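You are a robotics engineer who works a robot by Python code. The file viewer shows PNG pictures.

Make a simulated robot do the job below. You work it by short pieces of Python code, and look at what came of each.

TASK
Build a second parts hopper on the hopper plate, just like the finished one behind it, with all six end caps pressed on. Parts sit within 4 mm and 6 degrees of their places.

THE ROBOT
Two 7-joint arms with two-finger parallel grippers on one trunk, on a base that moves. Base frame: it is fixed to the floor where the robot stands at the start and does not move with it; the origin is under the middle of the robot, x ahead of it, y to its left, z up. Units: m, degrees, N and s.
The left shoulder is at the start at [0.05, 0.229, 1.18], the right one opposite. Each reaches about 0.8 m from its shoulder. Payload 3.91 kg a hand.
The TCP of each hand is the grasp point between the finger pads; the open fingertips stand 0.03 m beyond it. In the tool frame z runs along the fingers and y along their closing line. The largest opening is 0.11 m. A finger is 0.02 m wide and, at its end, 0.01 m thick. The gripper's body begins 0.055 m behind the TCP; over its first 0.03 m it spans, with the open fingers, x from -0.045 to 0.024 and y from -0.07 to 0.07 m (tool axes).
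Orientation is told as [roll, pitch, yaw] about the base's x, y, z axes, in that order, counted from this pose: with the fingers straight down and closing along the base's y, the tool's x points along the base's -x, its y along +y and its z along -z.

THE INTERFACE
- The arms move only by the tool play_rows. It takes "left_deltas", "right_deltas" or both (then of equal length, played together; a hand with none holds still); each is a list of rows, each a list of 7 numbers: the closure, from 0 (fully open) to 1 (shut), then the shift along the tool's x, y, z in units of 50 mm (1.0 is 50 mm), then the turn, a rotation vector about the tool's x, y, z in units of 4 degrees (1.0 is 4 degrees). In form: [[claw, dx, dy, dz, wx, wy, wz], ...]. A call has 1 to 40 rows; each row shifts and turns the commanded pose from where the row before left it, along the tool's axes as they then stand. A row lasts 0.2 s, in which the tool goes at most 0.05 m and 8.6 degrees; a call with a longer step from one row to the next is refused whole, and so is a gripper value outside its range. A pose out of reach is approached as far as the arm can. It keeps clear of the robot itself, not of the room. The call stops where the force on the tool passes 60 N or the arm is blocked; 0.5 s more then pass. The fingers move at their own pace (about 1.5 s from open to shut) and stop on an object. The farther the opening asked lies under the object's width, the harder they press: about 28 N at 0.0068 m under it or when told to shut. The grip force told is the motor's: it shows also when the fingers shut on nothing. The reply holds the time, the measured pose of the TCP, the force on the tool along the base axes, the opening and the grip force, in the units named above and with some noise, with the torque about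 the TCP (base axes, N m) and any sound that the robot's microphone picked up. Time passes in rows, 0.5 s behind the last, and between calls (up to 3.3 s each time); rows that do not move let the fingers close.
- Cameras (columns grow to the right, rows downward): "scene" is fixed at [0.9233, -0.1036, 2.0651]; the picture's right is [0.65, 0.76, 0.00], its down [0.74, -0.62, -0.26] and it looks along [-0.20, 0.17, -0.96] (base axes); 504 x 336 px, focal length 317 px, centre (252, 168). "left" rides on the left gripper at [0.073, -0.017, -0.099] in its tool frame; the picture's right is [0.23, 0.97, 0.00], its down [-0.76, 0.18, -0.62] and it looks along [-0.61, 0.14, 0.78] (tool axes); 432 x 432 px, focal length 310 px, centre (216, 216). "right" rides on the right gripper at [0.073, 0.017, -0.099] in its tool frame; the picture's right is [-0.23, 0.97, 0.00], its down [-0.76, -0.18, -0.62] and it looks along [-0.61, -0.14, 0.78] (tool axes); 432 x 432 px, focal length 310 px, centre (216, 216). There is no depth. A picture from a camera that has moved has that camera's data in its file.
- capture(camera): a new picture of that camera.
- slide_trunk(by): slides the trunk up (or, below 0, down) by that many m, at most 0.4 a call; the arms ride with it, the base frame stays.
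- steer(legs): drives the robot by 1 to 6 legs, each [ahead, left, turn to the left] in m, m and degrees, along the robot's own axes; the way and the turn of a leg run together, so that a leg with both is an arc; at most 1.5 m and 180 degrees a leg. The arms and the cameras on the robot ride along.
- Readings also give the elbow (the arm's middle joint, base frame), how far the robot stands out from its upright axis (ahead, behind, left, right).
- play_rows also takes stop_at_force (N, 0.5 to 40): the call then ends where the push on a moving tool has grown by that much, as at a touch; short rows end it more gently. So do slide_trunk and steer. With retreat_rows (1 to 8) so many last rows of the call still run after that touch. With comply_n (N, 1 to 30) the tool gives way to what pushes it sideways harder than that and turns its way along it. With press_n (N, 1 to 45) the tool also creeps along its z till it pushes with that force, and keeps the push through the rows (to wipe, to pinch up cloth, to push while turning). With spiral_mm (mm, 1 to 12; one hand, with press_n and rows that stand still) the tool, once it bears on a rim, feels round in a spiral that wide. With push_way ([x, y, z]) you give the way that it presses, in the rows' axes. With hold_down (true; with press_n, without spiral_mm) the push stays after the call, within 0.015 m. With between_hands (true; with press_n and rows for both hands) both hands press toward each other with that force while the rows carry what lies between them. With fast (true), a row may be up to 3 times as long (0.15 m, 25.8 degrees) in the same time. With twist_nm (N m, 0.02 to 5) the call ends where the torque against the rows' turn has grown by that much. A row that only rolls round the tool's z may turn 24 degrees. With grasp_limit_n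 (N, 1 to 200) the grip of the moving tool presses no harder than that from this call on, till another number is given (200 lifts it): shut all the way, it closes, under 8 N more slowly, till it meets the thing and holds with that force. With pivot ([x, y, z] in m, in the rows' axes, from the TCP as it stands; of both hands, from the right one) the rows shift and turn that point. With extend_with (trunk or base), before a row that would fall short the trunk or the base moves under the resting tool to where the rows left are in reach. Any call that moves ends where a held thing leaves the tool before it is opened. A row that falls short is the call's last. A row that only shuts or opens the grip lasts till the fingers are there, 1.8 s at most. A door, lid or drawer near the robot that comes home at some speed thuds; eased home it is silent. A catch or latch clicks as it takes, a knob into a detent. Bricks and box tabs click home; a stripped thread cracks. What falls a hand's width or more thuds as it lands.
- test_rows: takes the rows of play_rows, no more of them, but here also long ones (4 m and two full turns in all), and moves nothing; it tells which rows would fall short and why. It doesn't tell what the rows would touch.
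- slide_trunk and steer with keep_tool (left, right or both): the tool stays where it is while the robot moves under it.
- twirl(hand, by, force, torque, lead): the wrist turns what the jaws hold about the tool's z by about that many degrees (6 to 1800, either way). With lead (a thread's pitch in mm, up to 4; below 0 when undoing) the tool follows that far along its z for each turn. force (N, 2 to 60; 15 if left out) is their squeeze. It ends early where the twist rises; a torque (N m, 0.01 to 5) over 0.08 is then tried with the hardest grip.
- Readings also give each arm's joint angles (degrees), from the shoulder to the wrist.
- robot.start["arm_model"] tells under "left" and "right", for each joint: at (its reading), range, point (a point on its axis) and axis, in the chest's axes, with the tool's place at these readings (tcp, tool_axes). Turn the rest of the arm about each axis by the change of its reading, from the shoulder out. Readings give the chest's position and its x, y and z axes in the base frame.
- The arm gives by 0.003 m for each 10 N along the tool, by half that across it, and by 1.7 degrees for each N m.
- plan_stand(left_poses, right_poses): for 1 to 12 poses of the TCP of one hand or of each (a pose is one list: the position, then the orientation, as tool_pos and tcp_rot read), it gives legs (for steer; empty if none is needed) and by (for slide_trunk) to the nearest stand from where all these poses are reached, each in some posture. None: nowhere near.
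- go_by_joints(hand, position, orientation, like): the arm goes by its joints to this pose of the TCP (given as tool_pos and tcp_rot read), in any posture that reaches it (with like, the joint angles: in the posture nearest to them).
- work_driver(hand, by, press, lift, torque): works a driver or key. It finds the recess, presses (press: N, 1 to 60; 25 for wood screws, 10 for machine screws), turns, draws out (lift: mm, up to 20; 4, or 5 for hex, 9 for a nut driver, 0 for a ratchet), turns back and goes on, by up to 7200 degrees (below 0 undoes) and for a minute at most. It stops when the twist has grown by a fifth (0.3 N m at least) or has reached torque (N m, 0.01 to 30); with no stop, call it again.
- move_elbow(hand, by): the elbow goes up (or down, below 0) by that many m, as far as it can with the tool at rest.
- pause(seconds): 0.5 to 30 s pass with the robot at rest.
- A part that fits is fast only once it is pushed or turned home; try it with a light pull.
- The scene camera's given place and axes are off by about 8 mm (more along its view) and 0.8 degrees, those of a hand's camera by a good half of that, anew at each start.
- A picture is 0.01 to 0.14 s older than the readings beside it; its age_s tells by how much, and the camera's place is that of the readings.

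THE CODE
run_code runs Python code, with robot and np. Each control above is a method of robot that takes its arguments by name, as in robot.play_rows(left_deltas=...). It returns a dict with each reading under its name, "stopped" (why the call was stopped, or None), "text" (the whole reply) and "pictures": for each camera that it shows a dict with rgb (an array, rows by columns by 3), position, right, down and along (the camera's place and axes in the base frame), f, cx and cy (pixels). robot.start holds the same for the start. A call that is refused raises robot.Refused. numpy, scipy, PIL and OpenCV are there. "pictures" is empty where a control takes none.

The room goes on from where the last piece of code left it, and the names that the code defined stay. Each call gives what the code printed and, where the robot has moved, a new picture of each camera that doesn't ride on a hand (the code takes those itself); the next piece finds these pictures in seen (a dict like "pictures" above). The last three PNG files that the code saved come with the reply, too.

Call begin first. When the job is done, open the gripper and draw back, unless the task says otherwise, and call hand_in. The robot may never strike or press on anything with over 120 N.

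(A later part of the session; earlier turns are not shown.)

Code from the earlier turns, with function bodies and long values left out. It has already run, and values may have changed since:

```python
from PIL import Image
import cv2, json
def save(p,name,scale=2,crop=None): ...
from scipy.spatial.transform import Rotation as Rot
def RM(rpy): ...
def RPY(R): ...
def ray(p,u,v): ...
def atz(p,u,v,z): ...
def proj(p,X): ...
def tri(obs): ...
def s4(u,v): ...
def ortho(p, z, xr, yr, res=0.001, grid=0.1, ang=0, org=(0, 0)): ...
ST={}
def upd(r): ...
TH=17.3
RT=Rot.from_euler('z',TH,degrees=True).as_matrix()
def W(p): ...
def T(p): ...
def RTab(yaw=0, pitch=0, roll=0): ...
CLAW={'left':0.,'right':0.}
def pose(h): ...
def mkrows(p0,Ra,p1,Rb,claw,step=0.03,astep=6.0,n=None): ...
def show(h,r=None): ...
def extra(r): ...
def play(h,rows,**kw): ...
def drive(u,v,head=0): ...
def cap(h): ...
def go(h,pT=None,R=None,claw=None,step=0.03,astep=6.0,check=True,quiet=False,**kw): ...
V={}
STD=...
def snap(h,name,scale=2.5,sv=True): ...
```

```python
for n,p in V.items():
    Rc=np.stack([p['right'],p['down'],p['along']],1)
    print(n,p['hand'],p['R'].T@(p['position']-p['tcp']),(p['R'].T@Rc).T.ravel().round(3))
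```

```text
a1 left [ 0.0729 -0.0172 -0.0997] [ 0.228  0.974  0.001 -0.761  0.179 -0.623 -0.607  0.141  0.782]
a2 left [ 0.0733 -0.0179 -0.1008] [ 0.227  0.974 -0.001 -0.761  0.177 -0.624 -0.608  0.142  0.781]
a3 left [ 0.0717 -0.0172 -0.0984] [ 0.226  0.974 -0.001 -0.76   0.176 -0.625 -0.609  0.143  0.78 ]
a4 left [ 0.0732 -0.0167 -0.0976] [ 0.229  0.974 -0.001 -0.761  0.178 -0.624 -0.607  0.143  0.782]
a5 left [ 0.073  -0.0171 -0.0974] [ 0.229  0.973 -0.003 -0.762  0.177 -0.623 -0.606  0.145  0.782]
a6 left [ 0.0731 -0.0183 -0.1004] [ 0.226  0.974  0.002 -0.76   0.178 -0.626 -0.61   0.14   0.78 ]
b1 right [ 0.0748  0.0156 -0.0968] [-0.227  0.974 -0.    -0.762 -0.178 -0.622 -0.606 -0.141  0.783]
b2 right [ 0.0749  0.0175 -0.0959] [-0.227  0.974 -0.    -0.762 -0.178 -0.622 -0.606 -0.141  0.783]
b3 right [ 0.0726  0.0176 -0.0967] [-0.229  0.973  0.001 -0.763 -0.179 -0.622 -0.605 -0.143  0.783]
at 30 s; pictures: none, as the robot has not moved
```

```python
def camtcp(p,h):
    off=np.array([0.073,-0.017 if h=='left' else 0.017,-0.099])
    return T(p['position']-pose(h)[1]@off)
h='right'
for i in range(8):
    d=[0.2,0,0] if i<2 else ([-0.2,0,0] if i<4 else ([0.02,0,0] if i<6 else [0,0,0]))
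    play(h,[[0]+d+[0,0,0]]); a=T(pose(h)[0]); ra=ST['right_tcp_rot']; c1=camtcp(cap(h),h)
    upd(robot.pause(seconds=1)); b=T(pose(h)[0]); c2=camtcp(cap(h),h)
    print(a,c1,'|',b,c2,ra,ST['right_tcp_rot'])
```

```text
[ 0.5522 -0.5209  1.159 ] [ 0.5502 -0.5224  1.1592] | [ 0.5527 -0.5207  1.1589] [ 0.5511 -0.5214  1.1589] [-0.1, 4.8, 17.2] [-0.1, 4.9, 17.2]
[ 0.5414 -0.521   1.1595] [ 0.5418 -0.5217  1.1584] | [ 0.5418 -0.5209  1.1594] [ 0.5413 -0.5211  1.159 ] [-0.1, 4.9, 17.2] [-0.1, 4.9, 17.2]
[ 0.5511 -0.5214  1.1581] [ 0.5502 -0.5223  1.1569] | [ 0.5511 -0.5214  1.1581] [ 0.5504 -0.5223  1.157 ] [-0.2, 5.2, 17.2] [-0.2, 5.1, 17.2]
[ 0.5613 -0.522   1.1572] [ 0.5612 -0.5222  1.1567] | [ 0.5614 -0.522   1.1573] [ 0.5614 -0.5222  1.1568] [-0.2, 5.2, 17.2] [-0.2, 5.1, 17.2]
[ 0.5612 -0.5215  1.1583] [ 0.5593 -0.5226  1.157 ] | [ 0.5613 -0.5214  1.1584] [ 0.5594 -0.5226  1.1572] [-0.2, 5.1, 17.2] [-0.2, 5.1, 17.2]
[ 0.56   -0.5224  1.1586] [ 0.5591 -0.5234  1.1578] | [ 0.56   -0.5224  1.1584] [ 0.5591 -0.5235  1.1577] [-0.2, 5.1, 17.2] [-0.2, 5.1, 17.2]
[ 0.56   -0.5224  1.1584] [ 0.5591 -0.5235  1.1577] | [ 0.56   -0.5224  1.1585] [ 0.5591 -0.5234  1.1577] [-0.2, 5.1, 17.2] [-0.2, 5.1, 17.2]
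[ 0.56   -0.5224  1.1585] [ 0.5591 -0.5234  1.1577] | [ 0.56   -0.5224  1.1584] [ 0.5591 -0.5234  1.1577] [-0.2, 5.1, 17.2] [-0.2, 5.1, 17.2]
at 42 s; pictures: scene
```

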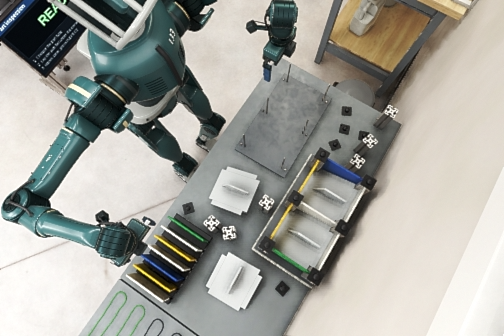

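```python
def tr(*obs,s=2.5):
    X,e=tri([(V[n],(u+.5)/s-.5,(v+.5)/s-.5) for n,u,v in obs]); return T(X),np.abs(e).max()
def az(n,u,v,z,s=2.5): return T(atz(V[n],(u+.5)/s-.5,(v+.5)/s-.5,z))
print('postC',tr(('b1',669,678),('b2',947,316)),tr(('a4',307,59),('a5',290,203)))
print('postB',tr(('b1',330,650),('b2',546,270)))
print('postA',az('b2',490,80,0.98))
print('postD',tr(('a2',512,553),('a3',200,501),('a6',836,225)))
print('postE',tr(('a2',652,580),('a3',382,535),('a6',1026,232)))
print('postF',az('a3',636,597,0.98))
print('pin tip back mid',tr(('a1',459,592),('a2',711,277),('a3',214,38)))
print('pin tip back left',tr(('a1',789,638),('a3',778,177)))
print('pin tip back right',tr(('a2',249,178),('a4',719,67),('a5',716,273)))
print('pin base back mid',tr(('a1',472,441),('a2',686,116)))
print('pin base back left',tr(('a1',737,490),('a2',998,197),('a3',723,36)))
print('cap',tr(('a1',483,570),('a2',657,298),('a3',371,195)))
print('model cap knob FL',tr(('a2',335,578),('a4',780,442),('a6',702,137)))
print('model cap knob FM',tr(('a4',390,405),('a6',152,130)))
print('model cap knob BL',tr(('a4',692,595),('a6',650,466)))
print('model cap corner',tr(('a2',293,515),('a4',746,388),('a6',643,38)))
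print('model post base corner',tr(('a2',350,318),('a4',735,195),('a5',765,288)))
print('model fin front top',tr(('a4',260,400),('a6',64,212)))
```

```text
postC (array([ 0.8015, -0.2095,  0.9727]), np.float64(0.8)) (array([ 0.8042, -0.2136,  0.9697]), np.float64(0.6))
postB (array([ 0.7473, -0.3639,  0.9696]), np.float64(0.3))
postA [ 0.6783 -0.3669  0.98  ]
postD (array([1.0135, 0.0841, 0.9599]), np.float64(1.3))
postE (array([1.0171, 0.1783, 0.9585]), np.float64(1.2))
postF [1.0079 0.3181 0.98  ]
pin tip back mid (array([0.7818, 0.1203, 0.9864]), np.float64(1.9))
pin tip back left (array([0.785 , 0.2948, 0.9748]), np.float64(1.1))
pin tip back right (array([ 0.7813, -0.0513,  0.9907]), np.float64(1.5))
pin base back mid (array([0.7824, 0.1185, 0.8489]), np.float64(0.3))
pin base back left (array([0.7813, 0.2903, 0.8476]), np.float64(1.4))
cap (array([0.893 , 0.1436, 0.8381]), np.float64(0.7))
model cap knob FL (array([ 0.8893, -0.0013,  1.0775]), np.float64(2.1))
model cap knob FM (array([ 0.884 , -0.1732,  1.0815]), np.float64(2.6))
model cap knob BL (array([ 1.0623, -0.0047,  1.0768]), np.float64(1.3))
model cap corner (array([ 0.8673, -0.0208,  1.0666]), np.float64(2.3))
model post base corner (array([ 0.8653, -0.0234,  0.951 ]), np.float64(1.8))
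model fin front top (array([ 0.9464, -0.2585,  1.0408]), np.float64(1.5))
at 42 s; pictures: none, as the robot has not moved
```

```python
CMD={}
def sync(h):
    CMD[h]=pose(h)
def integ(h,rows):
    p,R=CMD[h]
    for r in rows:
        p=p+R@(np.array(r[1:4])*0.05); R=R@Rot.from_rotvec(np.array(r[4:7])*4,degrees=True).as_matrix()
    CMD[h]=(p,R)
def blend(h,k):
    p,R=CMD[h]; pm,Rm=pose(h)
    CMD[h]=(p+k*(pm-p),R@Rot.from_rotvec(k*Rot.from_matrix(R.T@Rm).as_rotvec()).as_matrix())
sync('left');sync('right')
def play(h,rows,k=0.0,**kw):
    r=None
    for i in range(0,len(rows),40):
        r=upd(robot.play_rows(**{h+'_deltas':rows[i:i+40]},**kw)); extra(r)
        if r['stopped'] or any(x in kw for x in('press_n','comply_n')):
            if r['stopped']: print('STOPPED',r['stopped'])
            sync(h); break
        integ(h,rows[i:i+40])
        e=np.linalg.norm(CMD[h][0]-pose(h)[0])
        if e>0.006: print('  (tracking error %.4f)'%e, T(pose(h)[0]-CMD[h][0]))
        elif k: blend(h,k)
    return r
def go(h,pT=None,R=None,claw=None,step=0.03,astep=6.0,check=True,quiet=False,settle=1,k=0.2,**kw):
    p0,Ra=CMD[h]
    p1=p0 if pT is None else W(pT); Rb=Ra if R is None else R
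    if claw is not None: CLAW[h]=claw
    rows=mkrows(p0,Ra,p1,Rb,CLAW[h],step,astep)
    if check:
        t=robot.test_rows(**{h+'_deltas':rows if len(rows)<=40 else mkrows(p0,Ra,p1,Rb,CLAW[h],n=40)})
        if 'every row is in reach' not in t['text']: raise RuntimeError(t['text'])
    rows=rows+[[CLAW[h],0,0,0,0,0,0]]*settle
    r=play(h,rows,k=k,**kw)
    if not quiet: show(h)
    return r
def drive(u,v,head=0):
    x,y,hd=ST['robot x, y, heading']; tgt=W([u,v,0])
    d=Rot.from_euler('z',-hd,degrees=True).apply([tgt[0]-x,tgt[1]-y,0]); dh=TH+head-hd
    legs=[]
    if abs(dh)>1.0:
        legs.append([0,0,dh]); d=Rot.from_euler('z',-dh,degrees=True).apply(d)
    legs.append([float(d[0]),float(d[1]),0])
    r=upd(robot.steer(legs=legs)); extra(r); upd(robot.pause(seconds=0.5)); sync('left');sync('right')
    x,y,hd=ST['robot x, y, heading']; print('robot at',T([x,y,0])[:2].round(3),round(hd-TH,1),r['stopped'],ST['stands out'])
CAMN={'left':(np.array([0.073,-0.017,-0.099]),np.array([[0.228,0.974,0],[-0.761,0.178,-0.624],[-0.607,0.142,0.782]]).T),
      'right':(np.array([0.073,0.017,-0.099]),np.array([[-0.228,0.974,0],[-0.761,-0.178,-0.624],[-0.607,-0.142,0.782]]).T)}
def lookpos(h,tgt,R,dist,px=(216,120)):
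    o,Rc=CAMN[h]; d=np.array([(px[0]-216)/310,(px[1]-216)/310,1]); d/=np.linalg.norm(d)
    return T(W(tgt)-R@Rc@d*dist-R@o)
def snap(h,name,scale=2.5,sv=True):
    p=cap(h); p['hand']=h; p['tcp'],p['R']=pose(h); p['cmd']=CMD[h]; p['base']=ST['robot x, y, heading']; V[name]=p
    if sv: save(p,name+'.png',scale,(0,0,432,300))
    return p
go('right',[0.58,-0.35,1.18],RTab())
tg=[0.72,-0.33,0.97]
plan=[(0,0,0.25,(216,110)),(0,0,0.22,(120,50)),(0,0,0.24,(330,70)),(0,-20,0.3,(216,190)),(0,15,0.3,(216,170)),
      (30,0,0.25,(216,110)),(60,0,0.25,(150,80)),(60,-15,0.33,(260,170)),(90,0,0.26,(216,110)),(90,10,0.27,(300,90)),(120,0,0.27,(216,90)),(45,10,0.25,(216,120)),
      (0,0,0.35,(216,150)),(-30,0,0.25,(216,110)),(-45,-10,0.28,(150,130))]
i=0
for yaw,pit,dist,px in plan:
    R=RTab(yaw,pit); p=lookpos('right',tg,R,dist,px)
    if p[2]<1.07 or (p[0]>0.76 and p[2]<1.14 and p[1]>-0.48): print('skip',yaw,p); continue
    try: go('right',p,R,settle=3,quiet=True)
    except RuntimeError as e: print(yaw,str(e)[:150]); continue
    q=snap('right','cr%d'%i,sv=False); print(i,yaw,p,T(q['tcp']-W(p))*1000,(camtcp(q,'right')-p)*1000); i+=1
def sheet(names,fn,n=4,s=0.8):
    ims=[cv2.resize(V[k]['rgb'][:300],None,fx=s,fy=s,interpolation=cv2.INTER_AREA) for k in names]
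    while len(ims)%n: ims.append(ims[0]*0)
    Image.fromarray(np.vstack([np.hstack(ims[j:j+n]) for j in range(0,len(ims),n)])).save(fn)
sheet(['cr%d'%j for j in range(i)],'sh.png')
```

```text
right T [ 0.579  -0.3475  1.1792] rpy [-0.1 -0.1  0.2] F [ 0.5 -0.7  1.2] M [0. 0. 0.] w 0.11 g 0.0 | stop: None
0 0 [ 0.711  -0.3278  1.1065] [-2.0226  1.5243  0.9425] [-2.4613  1.8775  0.6958]
skip 0 [ 0.7689 -0.2818  1.0798]
1 0 [ 0.7245 -0.4088  1.0927] [-2.0191  0.5912  0.044 ] [-1.1492 -0.3556 -0.5312]
2 0 [ 0.5846 -0.309   1.0808] [-0.145   0.568   1.8173] [-0.7887 -0.19   -1.1725]
3 0 [ 0.6904 -0.3127  1.1441] [-0.5764  1.1573  0.9801] [-0.4978  0.736   0.2171]
4 30 [ 0.7111 -0.3326  1.1065] [0.8578 0.4796 1.1425] [-0.0405 -1.7034  0.0181]
60 right hand would fall short: row 2, 3, 4, 5 (row 2: joint 7 at its end (1 is at the shoulder); short by 0.008 m and 5.0 degrees; another posture of th
60 right hand would fall short: row 1, 2, 3, 4, 5, 6 (row 1: joint 7 at its end (1 is at the shoulder); short by 0.014 m and 4.0 degrees; another posture
90 right hand would fall short: row 2, 3, 4, 5, 6, 7, 8, 9, 10 (row 2: joint 7 at its end (1 is at the shoulder); short by 0.002 m and 6.0 degrees; anoth
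skip 90 [ 0.7841 -0.3176  1.1224]
120 right hand would fall short: row 2, 3, 4, 5, 6, 7, 8, 9, 10, 11, 12, 13, 14, 15 (row 2: joint 7 at its end (1 is at the shoulder); short by 0.002 m an
45 right hand would fall short: row 2, 3 (row 2: joint 7 at its end (1 is at the shoulder); short by 0.005 m and 5.0 degrees; another posture of the arm 
5 0 [ 0.6407 -0.3114  1.1842] [-0.5607  1.4916  0.6211] [-1.7442  0.7354 -0.6649]
6 -30 [ 0.7133 -0.3236  1.1065] [-1.127  -1.4966  0.5425] [-1.2196 -1.1482 -1.5848]
7 -45 [ 0.7321 -0.254   1.1178] [-0.5336 -1.2814  0.756 ] [-1.7364 -1.5721  0.1785]
at 58 s; pictures: scene, sh.png
```

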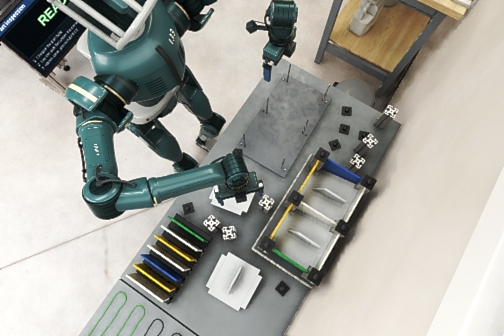

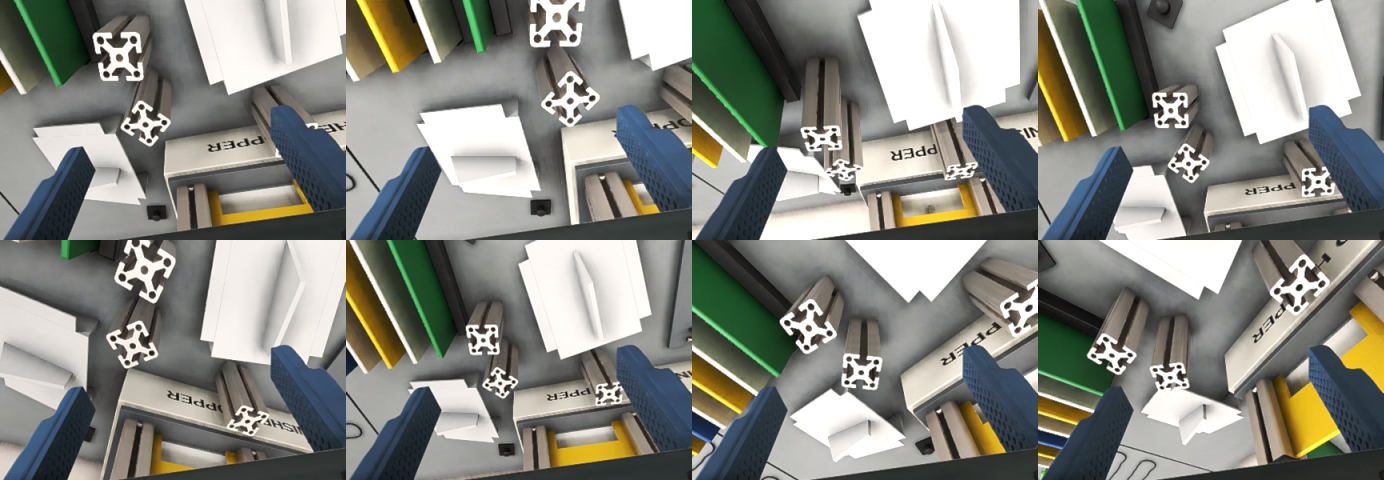

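```python
def views(h,plan,tg,pre,i):
    for yaw,pit,dist,px in plan:
        R=RTab(yaw,pit); p=lookpos(h,tg,R,dist,px)
        if p[2]<1.09 or (p[0]>0.76 and p[2]<1.14 and p[1]>-0.48): print('skip',yaw,p); continue
        try: go(h,p,R,settle=3,quiet=True)
        except RuntimeError as e: print(yaw,str(e)[:150]); continue
        q=snap(h,pre+'%d'%i,sv=False); print(i,yaw,p,T(q['tcp']-W(p))*1000,(camtcp(q,h)-p)*1000); i+=1
    return i
tg=[0.70,-0.34,0.97]
i=views('right',[(-70,0,0.27,(216,140)),(-90,0,0.25,(216,100)),(-90,10,0.30,(280,170)),(-120,0,0.26,(170,70)),(-150,0,0.26,(216,80)),(-180,5,0.27,(216,100)),(-180,15,0.3,(216,160)),(-135,10,0.34,(260,140)),(-100,-10,0.3,(200,80)),(-60,0,0.24,(280,70))],tg,'cr',8)
sheet(['cr%d'%j for j in range(8,i)],'sh.png')
```

```text
8 -70 [ 0.6955 -0.302   1.1162] [-0.8112 -0.3814  0.016 ] [ 0.1077 -1.1249 -2.0873]
9 -90 [ 0.7007 -0.3375  1.1088] [ 1.3227 -1.0168 -0.2728] [ 0.0759 -0.5009 -1.3001]
10 -90 [ 0.6581 -0.2839  1.1376] [ 0.9866 -0.8841  0.4258] [ 1.0375 -0.0242 -1.6508]
11 -120 [ 0.7147 -0.375   1.1218] [-0.2086  0.0438 -1.2178] [ 0.1878 -0.7506 -0.6597]
12 -150 [ 0.6922 -0.3424  1.1224] [0.7072 1.3522 0.03  ] [ 1.2235  0.8915 -0.752 ]
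13 -180 [ 0.6947 -0.3421  1.1279] [ 0.5894  0.8677 -0.0338] [ 1.1284  0.8313 -0.1312]
14 -180 [ 0.7206 -0.3554  1.1465] [0.3473 0.8867 0.7031] [-0.7158 -1.2399 -1.1168]
15 -135 [ 0.7057 -0.2918  1.1868] [-0.3878  0.5309  1.0403] [-1.3867 -1.3792  0.1057]
16 -100 [ 0.7196 -0.3111  1.158 ] [-1.1495 -0.9722  0.2574] [-1.3261 -0.0708 -2.5306]
17 -60 [ 0.6638 -0.3723  1.1006] [-0.7618 -0.1005 -1.0301] [ 0.0292  0.3621 -2.776 ]
at 75 s; pictures: scene, sh.png
```

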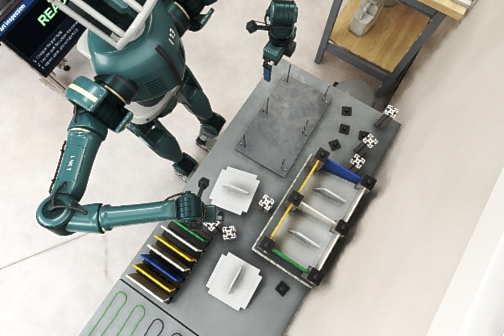

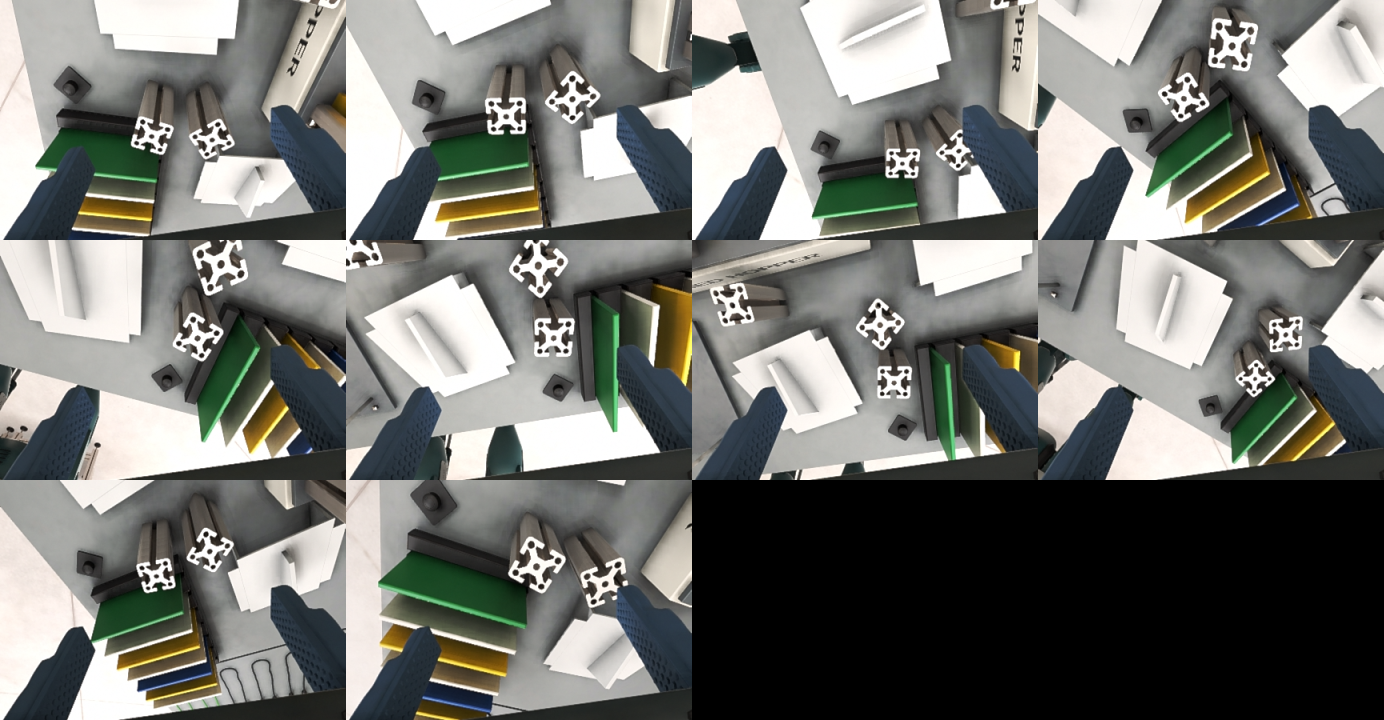

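```python
go('right',[0.55,-0.40,1.20],RTab(-60))
drive(0.24,-0.42)
go('left',[0.62,-0.30,1.18],RTab(0))
j=views('left',[(0,0,0.25,(216,110)),(0,0,0.25,(110,70)),(0,-15,0.32,(216,190)),(0,15,0.3,(280,170)),(-30,0,0.26,(216,120)),(30,0,0.25,(300,70)),(60,0,0.27,(216,130)),(90,0,0.25,(216,90)),(90,10,0.31,(150,170)),(120,0,0.26,(250,70)),(150,0,0.27,(216,90)),(180,5,0.28,(216,100)),(180,15,0.31,(216,160)),(135,10,0.34,(170,140)),(100,-10,0.3,(230,80)),(50,0,0.25,(150,70)),(0,0,0.35,(216,150))],tg,'cl',0)
sheet(['cl%d'%k for k in range(j)],'sh.png')
```

```text
right T [ 0.5498 -0.4009  1.1998] rpy [  0.1  -0.2 -60.1] F [ 0.3 -0.8 -0.1] M [-0.   -0.01  0.01] w 0.11 g 0.0 | stop: None
robot at [ 0.241 -0.425] 0.5 None [0.445, 0.295, 0.509, 0.593]
left T [ 0.62   -0.3004  1.1766] rpy [ 0.1 -0.2  0.2] F [-0.4  0.4 -0.2] M [-0.01 -0.01  0.  ] w 0.1099 g 0.0 | stop: None
0 0 [ 0.691  -0.3422  1.1065] [ 1.1315  2.5135 -2.6575] [ 0.2946  2.2679 -1.83  ]
1 0 [ 0.7024 -0.2636  1.1035] [0.9187 0.4403 0.9343] [ 0.7911  0.2375 -0.1103]
2 0 [ 0.56   -0.3635  1.1054] [1.0692 0.8756 1.1746] [0.1573 0.7527 0.6683]
3 0 [ 0.6852 -0.4151  1.1347] [-2.1356 -0.1271 -1.7409] [-2.5236 -0.2548 -1.2458]
4 -30 [ 0.6811 -0.3344  1.1132] [-0.7787 -1.2294  0.2862] [-0.8738  0.3822  0.2462]
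5 30 [ 0.7546 -0.3706  1.1073] [ 0.0289 -0.5128 -0.7368] [-0.2904 -0.9828  0.636 ]
6 60 [ 0.6911 -0.3695  1.1195] [ 0.2985  0.5158 -0.3946] [-0.4361  0.5496  0.7512]
7 90 [ 0.6991 -0.3359  1.1109] [-0.3017 -0.2797  1.8487] [ 0.3972 -0.4468  1.5627]
8 90 [ 0.6555 -0.4001  1.1465] [ 0.0443 -1.9429  0.455 ] [ 1.0636 -1.7447  0.5077]
9 120 [ 0.7084 -0.3113  1.1228] [0.3478 0.1569 0.9689] [0.372  0.5527 1.0987]
10 150 [ 0.7015 -0.3404  1.13  ] [-1.1093 -0.0044  0.3606] [ 0.2723  0.2292 -0.0394]
11 180 [ 0.6969 -0.3372  1.1377] [ 0.4309 -0.5129  0.8284] [ 0.8856 -0.4792  1.3377]
12 180 [ 0.7228 -0.3235  1.1562] [-1.4052 -1.7546  0.8025] [-0.744  -1.466   1.2414]
13 135 [ 0.7045 -0.3899  1.1866] [ 0.4836  0.1035 -2.0602] [ 1.5877  0.9327 -0.4615]
14 100 [ 0.718  -0.3696  1.158 ] [0.6627 1.3284 0.1562] [1.7597 1.2377 0.9773]
15 50 [ 0.6661 -0.3024  1.1099] [-1.0715 -0.7742  0.1575] [-0.0224 -0.7772  0.6263]
16 0 [ 0.6207 -0.3586  1.1842] [-0.3675 -0.3663 -0.4789] [-1.7415 -0.0386  0.2509]
at 115 s; pictures: scene, sh.png
```

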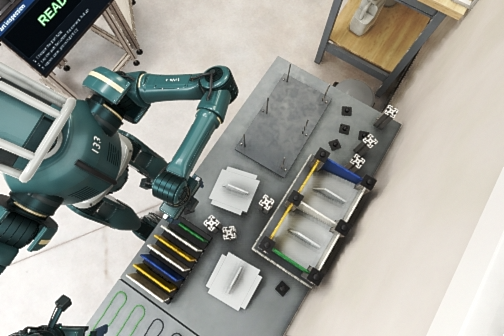

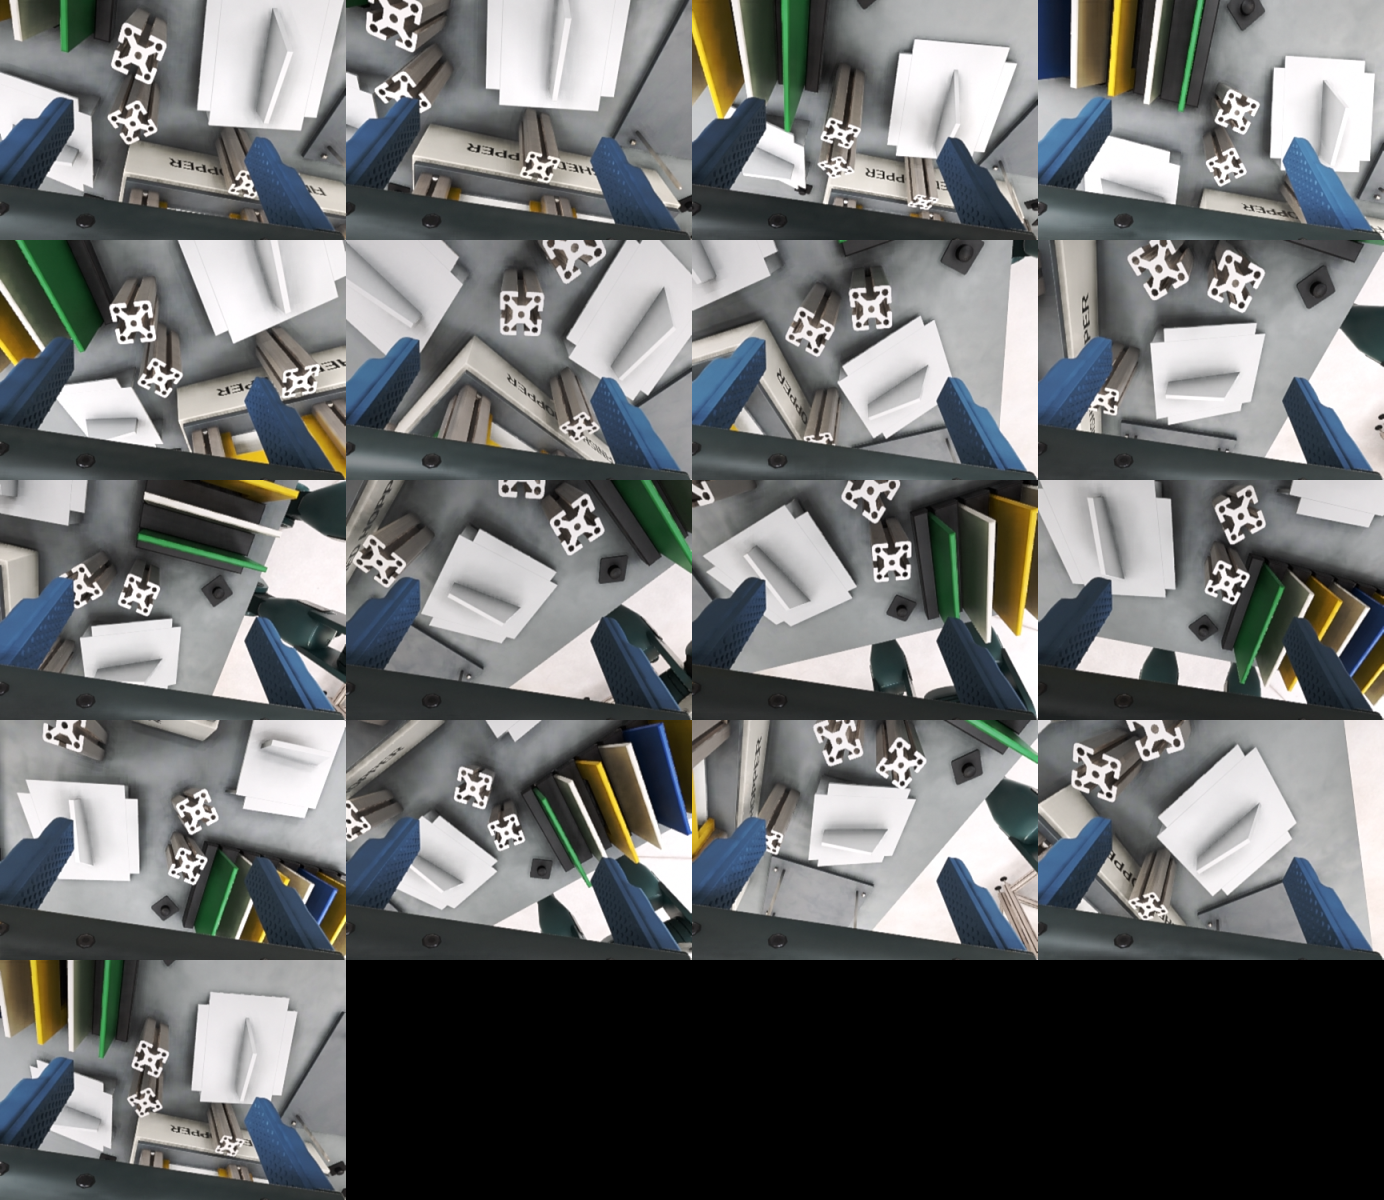

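```python
def patch(p,c,z,half=0.03,res=0.00025,ang=0,gray=False):
    # columns: +local x, rows: +local y (table frame turned by ang)
    g=np.arange(-half,half+res/2,res); X,Y=np.meshgrid(g,g)
    ca,sa=np.cos(np.radians(ang)),np.sin(np.radians(ang))
    P=np.stack([c[0]+ca*X-sa*Y,c[1]+sa*X+ca*Y,np.full_like(X,z)],-1).reshape(-1,3)@RT.T
    uv=proj(p,P).reshape(len(g),len(g),2).astype(np.float32)
    im=cv2.remap(p['rgb'],uv[...,0],uv[...,1],cv2.INTER_CUBIC)
    return im.mean(2).astype(np.float32) if gray else im
PA={'A':[0.680,-0.367],'B':[0.7473,-0.364],'C':[0.802,-0.211]}
ims=[np.hstack([patch(V[n],PA[k],0.97,0.035) for n in('cr0','b2','cr13','cl11')]) for k in 'ABC']
Image.fromarray(np.vstack(ims)).save('p.png')
```

```text
at 115 s; pictures: p.png
```

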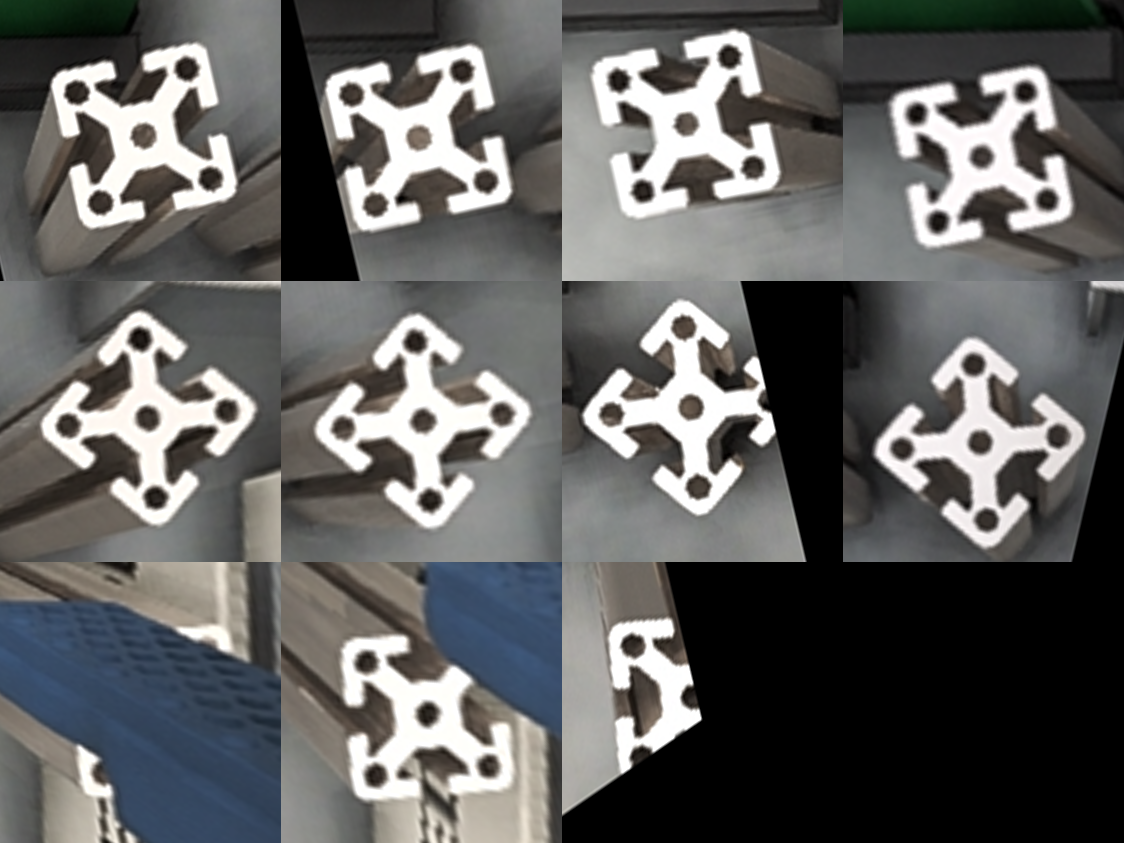

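```python
from scipy.optimize import least_squares
RES=0.00025
def mktemp(half=0.024):
    g=np.arange(-half,half+RES/2,RES)*1000; X,Y=np.meshgrid(g,g); ax,ay=np.abs(X),np.abs(Y)
    a=np.maximum(ax,ay); b=np.minimum(ax,ay)
    m=(np.hypot(np.maximum(ax-17,0),np.maximum(ay-17,0))<3)
    m&=~((b<4.2)&(a>7.5)); m&=~((a<16.6)&(a>7.5)&(b<np.minimum(9.3,a-3.6)))
    m&=np.hypot(X,Y)>3.2; m&=np.hypot(ax-14,ay-14)>3.2
    return cv2.GaussianBlur(m.astype(np.float32),(0,0),2.0)
TEMP=mktemp()
def white(im):
    w=im.min(2).astype(np.float32); hi=np.percentile(w,90)
    return np.clip((w-0.55*hi)/(0.45*hi),0,1).astype(np.float32)
MASK=np.zeros_like(TEMP); MASK[14:-14,14:-14]=1
def findpost(p,c,z,ang=None,half=0.036,motion=cv2.MOTION_AFFINE):
    best=None
    for a in (np.arange(-45,45,5) if ang is None else [ang]):
        im=white(patch(p,c,z,half,RES,a)); r=cv2.matchTemplate(im,TEMP[14:-14,14:-14],cv2.TM_CCOEFF_NORMED); _,mx,_,loc=cv2.minMaxLoc(r)
        if best is None or mx>best[0]: best=(mx,a,loc,im)
    mx,a,loc,im=best; t=np.ascontiguousarray(TEMP[14:-14,14:-14]); n=t.shape[0]
    M=np.array([[1,0,loc[0]],[0,1,loc[1]]],np.float32)
    try: cc,M=cv2.findTransformECC(t,im,M,motion,(3,100,1e-6),None,3)
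    except cv2.error: return None
    q=np.array([[0,0],[14,14],[-14,14],[-14,-14],[14,-14]])/1000/RES+(n-1)/2
    xy=(q@M[:,:2].T+M[:,2])*RES-half
    ca,sa=np.cos(np.radians(a)),np.sin(np.radians(a))
    P=np.stack([c[0]+ca*xy[:,0]-sa*xy[:,1],c[1]+sa*xy[:,0]+ca*xy[:,1],np.full(5,z)],1)
    A=M[:,:2]; yaw=a+np.degrees(np.arctan2(A[1,0]-A[0,1],A[0,0]+A[1,1]))
    return dict(cc=cc,P=P,uv=proj(p,P@RT.T),yaw=yaw,scale=np.sqrt(np.linalg.det(A)))
ANG={}
for k in 'ABC':
    d=findpost(V['b2'] if k!='C' else V['cr6'] ,PA[k],0.97); print(k,d and (d['cc'],d['yaw'],d['scale'],d['P'][0]))
ANG={'A':-12,'B':40,'C':-5}
OBS=[]
for n,p in V.items():
    if n[0] not in 'c': continue
    for k in 'ABC':
        uv=proj(p,W(PA[k]+[0.97]))
        if not(15<uv[0]<417 and 15<uv[1]<260): continue
        d=findpost(p,PA[k],0.97,ANG[k])
        if d and d['cc']>0.88: OBS.append((n,k,d)); print(n,k,round(d['cc'],3),d['P'][0],round(d['yaw'],1),round(d['scale'],3))
```

```text
A (0.9467161590431852, np.float64(-12.058059692382812), np.float32(0.9954452), array([ 0.6794, -0.3676,  0.97  ]))
B (0.9418819330814091, np.float64(39.74735218286514), np.float32(0.997315), array([ 0.7477, -0.364 ,  0.97  ]))
C (0.6759541891794366, np.float64(-4.458534121513367), np.float32(0.99428856), array([ 0.8063, -0.2101,  0.97  ]))
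cr0 A 0.944 [ 0.6809 -0.3681  0.97  ] -12.2 0.992
cr0 B 0.946 [ 0.7492 -0.3647  0.97  ] 39.6 0.994
cr1 B 0.932 [ 0.7497 -0.3663  0.97  ] 39.7 1.002
cr2 A 0.93 [ 0.6791 -0.3683  0.97  ] -12.1 0.995
cr2 B 0.884 [ 0.7473 -0.3645  0.97  ] 39.5 0.995
cr2 C 0.905 [ 0.8046 -0.2083  0.97  ] -4.9 1.006
cr3 A 0.935 [ 0.6811 -0.3685  0.97  ] -12.3 0.994
cr3 B 0.937 [ 0.7493 -0.3651  0.97  ] 39.6 0.996
cr4 A 0.892 [ 0.6805 -0.3689  0.97  ] -12.1 0.992
cr4 B 0.946 [ 0.7488 -0.3654  0.97  ] 39.6 0.995
cr4 C 0.939 [ 0.805  -0.2095  0.97  ] -4.8 1.003
cr5 A 0.946 [ 0.6787 -0.3674  0.97  ] -12.2 0.994
cr5 B 0.947 [ 0.747  -0.3638  0.97  ] 39.6 0.994
cr5 C 0.889 [ 0.8033 -0.2082  0.97  ] -4.8 0.996
cr6 A 0.934 [ 0.682  -0.3691  0.97  ] -12.2 0.993
cr6 B 0.942 [ 0.7502 -0.3656  0.97  ] 39.7 0.996
cr7 A 0.934 [ 0.6807 -0.3696  0.97  ] -12.2 0.993
cr7 B 0.902 [ 0.7489 -0.3663  0.97  ] 39.6 0.995
cr7 C 0.942 [ 0.8051 -0.211   0.97  ] -4.7 1.003
cr8 A 0.937 [ 0.6803 -0.3719  0.97  ] -12.1 0.992
cr8 B 0.941 [ 0.7486 -0.3686  0.97  ] 39.7 0.996
cr9 A 0.936 [ 0.6791 -0.3725  0.97  ] -12.1 0.994
cr9 B 0.938 [ 0.7474 -0.3691  0.97  ] 39.8 0.999
cr10 A 0.935 [ 0.6792 -0.3716  0.97  ] -12.2 0.993
cr11 A 0.939 [ 0.6778 -0.3742  0.97  ] -12.1 0.999
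cr11 B 0.945 [ 0.7463 -0.3707  0.97  ] 39.8 1.0
cr12 A 0.939 [ 0.6764 -0.3724  0.97  ] -12.1 1.001
cr13 A 0.938 [ 0.6759 -0.371   0.97  ] -12.2 1.002
cr14 A 0.935 [ 0.6748 -0.3722  0.97  ] -12.1 0.997
cr14 B 0.941 [ 0.7431 -0.3687  0.97  ] 39.7 0.995
cr14 C 0.943 [ 0.7985 -0.2141  0.97  ] -4.8 0.99
cr15 A 0.938 [ 0.6754 -0.3732  0.97  ] -12.3 1.001
cr15 B 0.944 [ 0.744 -0.37   0.97 ] 39.6 1.001
cr16 A 0.937 [ 0.6783 -0.3729  0.97  ] -12.3 0.998
cr16 B 0.944 [ 0.7467 -0.3696  0.97  ] 39.7 1.001
cr17 A 0.945 [ 0.6808 -0.3715  0.97  ] -12.2 0.993
cl0 A 0.949 [ 0.6794 -0.374   0.97  ] -11.5 0.974
cl0 B 0.953 [ 0.7462 -0.3699  0.97  ] 40.6 0.974
cl1 C 0.947 [ 0.7979 -0.2167  0.97  ] -3.8 0.963
cl2 A 0.941 [ 0.6762 -0.3752  0.97  ] -11.5 0.974
cl3 A 0.931 [ 0.677  -0.3773  0.97  ] -11.3 0.974
cl3 B 0.929 [ 0.7436 -0.373   0.97  ] 40.6 0.973
cl4 A 0.949 [ 0.6765 -0.3723  0.97  ] -11.3 0.972
cl4 B 0.951 [ 0.7428 -0.3679  0.97  ] 40.7 0.97
cl4 C 0.937 [ 0.7934 -0.2166  0.97  ] -3.6 0.959
cl5 B 0.943 [ 0.7506 -0.3717  0.97  ] 40.4 0.975
cl5 C 0.909 [ 0.8031 -0.2204  0.97  ] -3.7 0.97
cl6 A 0.946 [ 0.6833 -0.3719  0.97  ] -11.6 0.97
cl6 B 0.948 [ 0.7501 -0.3677  0.97  ] 40.4 0.974
cl7 A 0.946 [ 0.6854 -0.3692  0.97  ] -11.5 0.97
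cl7 B 0.894 [ 0.7521 -0.3649  0.97  ] 40.2 0.972
cl8 A 0.95 [ 0.6838 -0.3703  0.97  ] -11.4 0.978
cl9 A 0.949 [ 0.6859 -0.3652  0.97  ] -11.6 0.968
cl9 C 0.947 [ 0.8056 -0.2078  0.97  ] -4.0 0.983
cl10 A 0.951 [ 0.6831 -0.3637  0.97  ] -11.5 0.969
cl11 A 0.951 [ 0.6796 -0.3628  0.97  ] -11.4 0.974
cl11 B 0.947 [ 0.7465 -0.3587  0.97  ] 40.4 0.974
cl12 A 0.934 [ 0.6807 -0.3636  0.97  ] -11.3 0.977
cl12 B 0.94 [ 0.7475 -0.3593  0.97  ] 40.5 0.977
cl13 A 0.943 [ 0.684  -0.3647  0.97  ] -11.4 0.982
cl13 B 0.95 [ 0.7513 -0.3604  0.97  ] 40.4 0.983
cl14 A 0.936 [ 0.6858 -0.3669  0.97  ] -11.6 0.976
cl15 B 0.95 [ 0.7504 -0.3669  0.97  ] 40.5 0.977
cl15 C 0.928 [ 0.8028 -0.2145  0.97  ] -3.8 0.975
cl16 A 0.949 [ 0.677  -0.3759  0.97  ] -11.4 0.979
cl16 B 0.945 [ 0.7441 -0.3716  0.97  ] 40.6 0.981
cl16 C 0.911 [ 0.7955 -0.2192  0.97  ] -3.7 0.975
at 115 s; pictures: none, as the robot has not moved
```

```python
def rawcam(p):
    Rc=np.stack([p['right'],p['down'],p['along']],1); U,_,Vt=np.linalg.svd(Rc); return np.array(p['position']),U@Vt
def corr(p,x):
    o,Rc=rawcam(p); Rn=Rc@Rot.from_rotvec(x[3:6]).as_matrix(); q=dict(p)
    q['position']=o+Rc@x[:3]; q['right'],q['down'],q['along']=Rn.T
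    if len(x)>6: q['f']=310*(1+x[6])
    return q
LOC=np.array([[0,0],[1,1],[-1,1],[-1,-1],[1,-1]])
def solve(hand,fitf=False):
    ob=[o for o in OBS if V[o[0]]['hand']==hand]; names=sorted(set(o[0] for o in ob))
    def f(x):
        res=[]; cam=np.r_[x[:6],x[6] if fitf else 0]; z=x[7]; s=x[8]; nz=x[18:].reshape(-1,6)
        for n,k,d in ob:
            i='ABC'.index(k); u,v,a=x[9+3*i:12+3*i]; c,sn=np.cos(a),np.sin(a)
            P=np.stack([u+s*(c*LOC[:,0]-sn*LOC[:,1]),v+s*(sn*LOC[:,0]+c*LOC[:,1]),np.full(5,z)],1)
            cx=cam.copy(); cx[:6]+=nz[names.index(n)]
            res.append((proj(corr(V[n],cx),P@RT.T)-d['uv']).ravel()/0.15)
        res.append((nz/np.array([.0005]*3+[.001]*3)).ravel()); res.append([x[6]*10])
        return np.concatenate(res)
    x0=np.r_[np.zeros(7),0.97,0.014,np.ravel([PA[k]+[np.radians(ANG[k])] for k in 'ABC']),np.zeros(6*len(names))]
    r=least_squares(f,x0,x_scale=0.001,loss='soft_l1'); x=r.x
    C=np.sqrt(np.diag(np.linalg.inv(r.jac.T@r.jac)))
    print(hand,'t mm',x[:3]*1000,'+-',C[:3]*1000,'rot deg',np.degrees(x[3:6]),'+-',np.degrees(C[3:6]),'f',x[6],C[6],'z',x[7],C[7],'s',x[8],'rms',np.sqrt(np.mean(r.fun[:len(ob)*10]**2))*0.15)
    print(x[9:18].reshape(3,3)*[1,1,180/np.pi]); print('nz std',x[18:].reshape(-1,6).std(0))
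    return x
XR=solve('right'); XL=solve('left'); XRf=solve('right',True); XLf=solve('left',True)
```

```text
right t mm [-0.2273 -3.0095 -1.5686] +- [0.4575 0.8277 1.137 ] rot deg [-0.0509 -0.2609 -0.3278] +- [0.0645 0.1146 0.1213] f 6.3981965144832764e-21 0.09999999999999998 z 0.9670929357433549 0.001175744515436302 s 0.014086518923928853 rms 0.04572937984049747
[[  0.678   -0.3703 -12.0102]
 [  0.7469  -0.3666  39.8527]
 [  0.8028  -0.2095  -4.5456]]
nz std [0.0005 0.0005 0.0003 0.0004 0.0005 0.0004]
left t mm [ 3.3037  2.803  -6.2815] +- [0.502  0.9451 1.3347] rot deg [-0.1799  0.2962  0.839 ] +- [0.0767 0.1268 0.1566] f 2.042831465145662e-19 0.1 z 0.969072896150323 0.001491104419222471 s 0.014052453638713259 rms 0.04342806064372049
[[  0.6785  -0.3696 -12.0704]
 [  0.7473  -0.3659  39.8138]
 [  0.8031  -0.2092  -4.5267]]
nz std [0.0005 0.0004 0.0004 0.0004 0.0006 0.0007]
right t mm [-0.2843 -3.041  -1.8505] +- [0.4666 0.8296 1.1784] rot deg [-0.043  -0.2476 -0.3311] +- [0.0652 0.1164 0.1224] f 0.001932684643069652 0.0022123934298989797 z 0.9671022665475194 0.00119080780220235 s 0.014075689331743484 rms 0.044356736356519544
[[  0.678   -0.3703 -11.9972]
 [  0.7469  -0.3666  39.86  ]
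 [  0.8027  -0.2096  -4.5495]]
nz std [0.0005 0.0005 0.0003 0.0004 0.0005 0.0004]
left t mm [ 3.2868  2.4969 -6.877 ] +- [0.4984 0.9784 1.3974] rot deg [-0.1985  0.2943  0.8413] +- [0.0769 0.1259 0.1567] f 0.00413161539721682 0.0025955260504831037 z 0.9689124773275525 0.001518356822812519 s 0.014037329970784154 rms 0.04011899504683891
[[  0.6785  -0.3695 -12.0755]
 [  0.7473  -0.3659  39.8152]
 [  0.803   -0.2094  -4.5314]]
nz std [0.0005 0.0004 0.0003 0.0004 0.0006 0.0007]
at 115 s; pictures: none, as the robot has not moved
```

```python
def solve2():
    ob=OBS; names=sorted(set(o[0] for o in ob))
    def f(x):
        res=[]; z=x[12]; s=x[13]; nz=x[23:].reshape(-1,6)
        for n,k,d in ob:
            i='ABC'.index(k); u,v,a=x[14+3*i:17+3*i]; c,sn=np.cos(a),np.sin(a)
            P=np.stack([u+s*(c*LOC[:,0]-sn*LOC[:,1]),v+s*(sn*LOC[:,0]+c*LOC[:,1]),np.full(5,z)],1)
            cx=(x[:6] if V[n]['hand']=='left' else x[6:12])+nz[names.index(n)]
            res.append((proj(corr(V[n],cx),P@RT.T)-d['uv']).ravel()/0.08)
        res.append((nz/np.array([.0005]*3+[.0008]*3)).ravel())
        return np.concatenate(res)
    x0=np.r_[XL[:6],XR[:6],XR[7:18],np.zeros(6*len(names))]
    r=least_squares(f,x0,x_scale=0.001,loss='soft_l1',max_nfev=12); x=r.x
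    C=np.sqrt(np.diag(np.linalg.inv(r.jac.T@r.jac))); print(x[:23],C[:14]*1000); return x
XJ=solve2()
CAL={'left':XJ[:6],'right':XJ[6:12]}
RAW=dict(V)
for n in list(V): V[n]=corr(RAW[n],CAL[RAW[n]['hand']])
def snap(h,name,scale=2.5,sv=True):
    p=cap(h); p['hand']=h; p['tcp'],p['R']=pose(h); p['cmd']=CMD[h]; p['base']=ST['robot x, y, heading']; p['w']=ST[h+'_gripper_width']; RAW[name]=p; V[name]=corr(p,CAL[h])
    if sv: save(p,name+'.png',scale,(0,0,432,300))
    return V[name]
print('pin tip back mid',tr(('a1',459,592),('a2',711,277),('a3',214,38)))
print('pin tip back left',tr(('a1',789,638),('a3',778,177)))
print('pin tip back right',tr(('a2',249,178),('a4',719,67),('a5',716,273)))
print('pin base back mid',tr(('a1',472,441),('a2',686,116)))
print('pin base back left',tr(('a1',737,490),('a2',998,197),('a3',723,36)))
print('cap',tr(('a1',483,570),('a2',657,298),('a3',371,195)))
print('postD',tr(('a2',512,553),('a3',200,501),('a6',836,225)))
print('postE',tr(('a2',652,580),('a3',382,535),('a6',1026,232)))
for n in('cr13','cl7','cr10'): save(V[n],n+'.png',2.5,(0,0,432,300))
```

```text
[ 0.0033  0.0021 -0.0058 -0.003   0.0052  0.0148 -0.     -0.0029 -0.0019 -0.0009 -0.0045 -0.0057  0.9675  0.0141  0.6782 -0.37   -0.2096  0.7472
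 -0.3663  0.6956  0.803  -0.2092 -0.0793] [0.3662 0.636  0.8747 1.1181 1.3776 1.6424 0.3682 0.6563 0.8277 0.9714 1.4385 1.4608 0.9397 0.0316]
pin tip back mid (array([0.7776, 0.1259, 0.9931]), np.float64(0.9))
pin tip back left (array([0.7805, 0.298 , 0.9866]), np.float64(0.3))
pin tip back right (array([ 0.7774, -0.0444,  0.9945]), np.float64(0.7))
pin base back mid (array([0.7756, 0.1247, 0.8623]), np.float64(0.6))
pin base back left (array([0.7772, 0.2959, 0.8601]), np.float64(0.4))
cap (array([0.8879, 0.1504, 0.8466]), np.float64(0.4))
postD (array([1.0089, 0.0904, 0.9665]), np.float64(0.8))
postE (array([1.0124, 0.1841, 0.9669]), np.float64(0.8))
at 115 s; pictures: cr13.png, cl7.png, cr10.png
```

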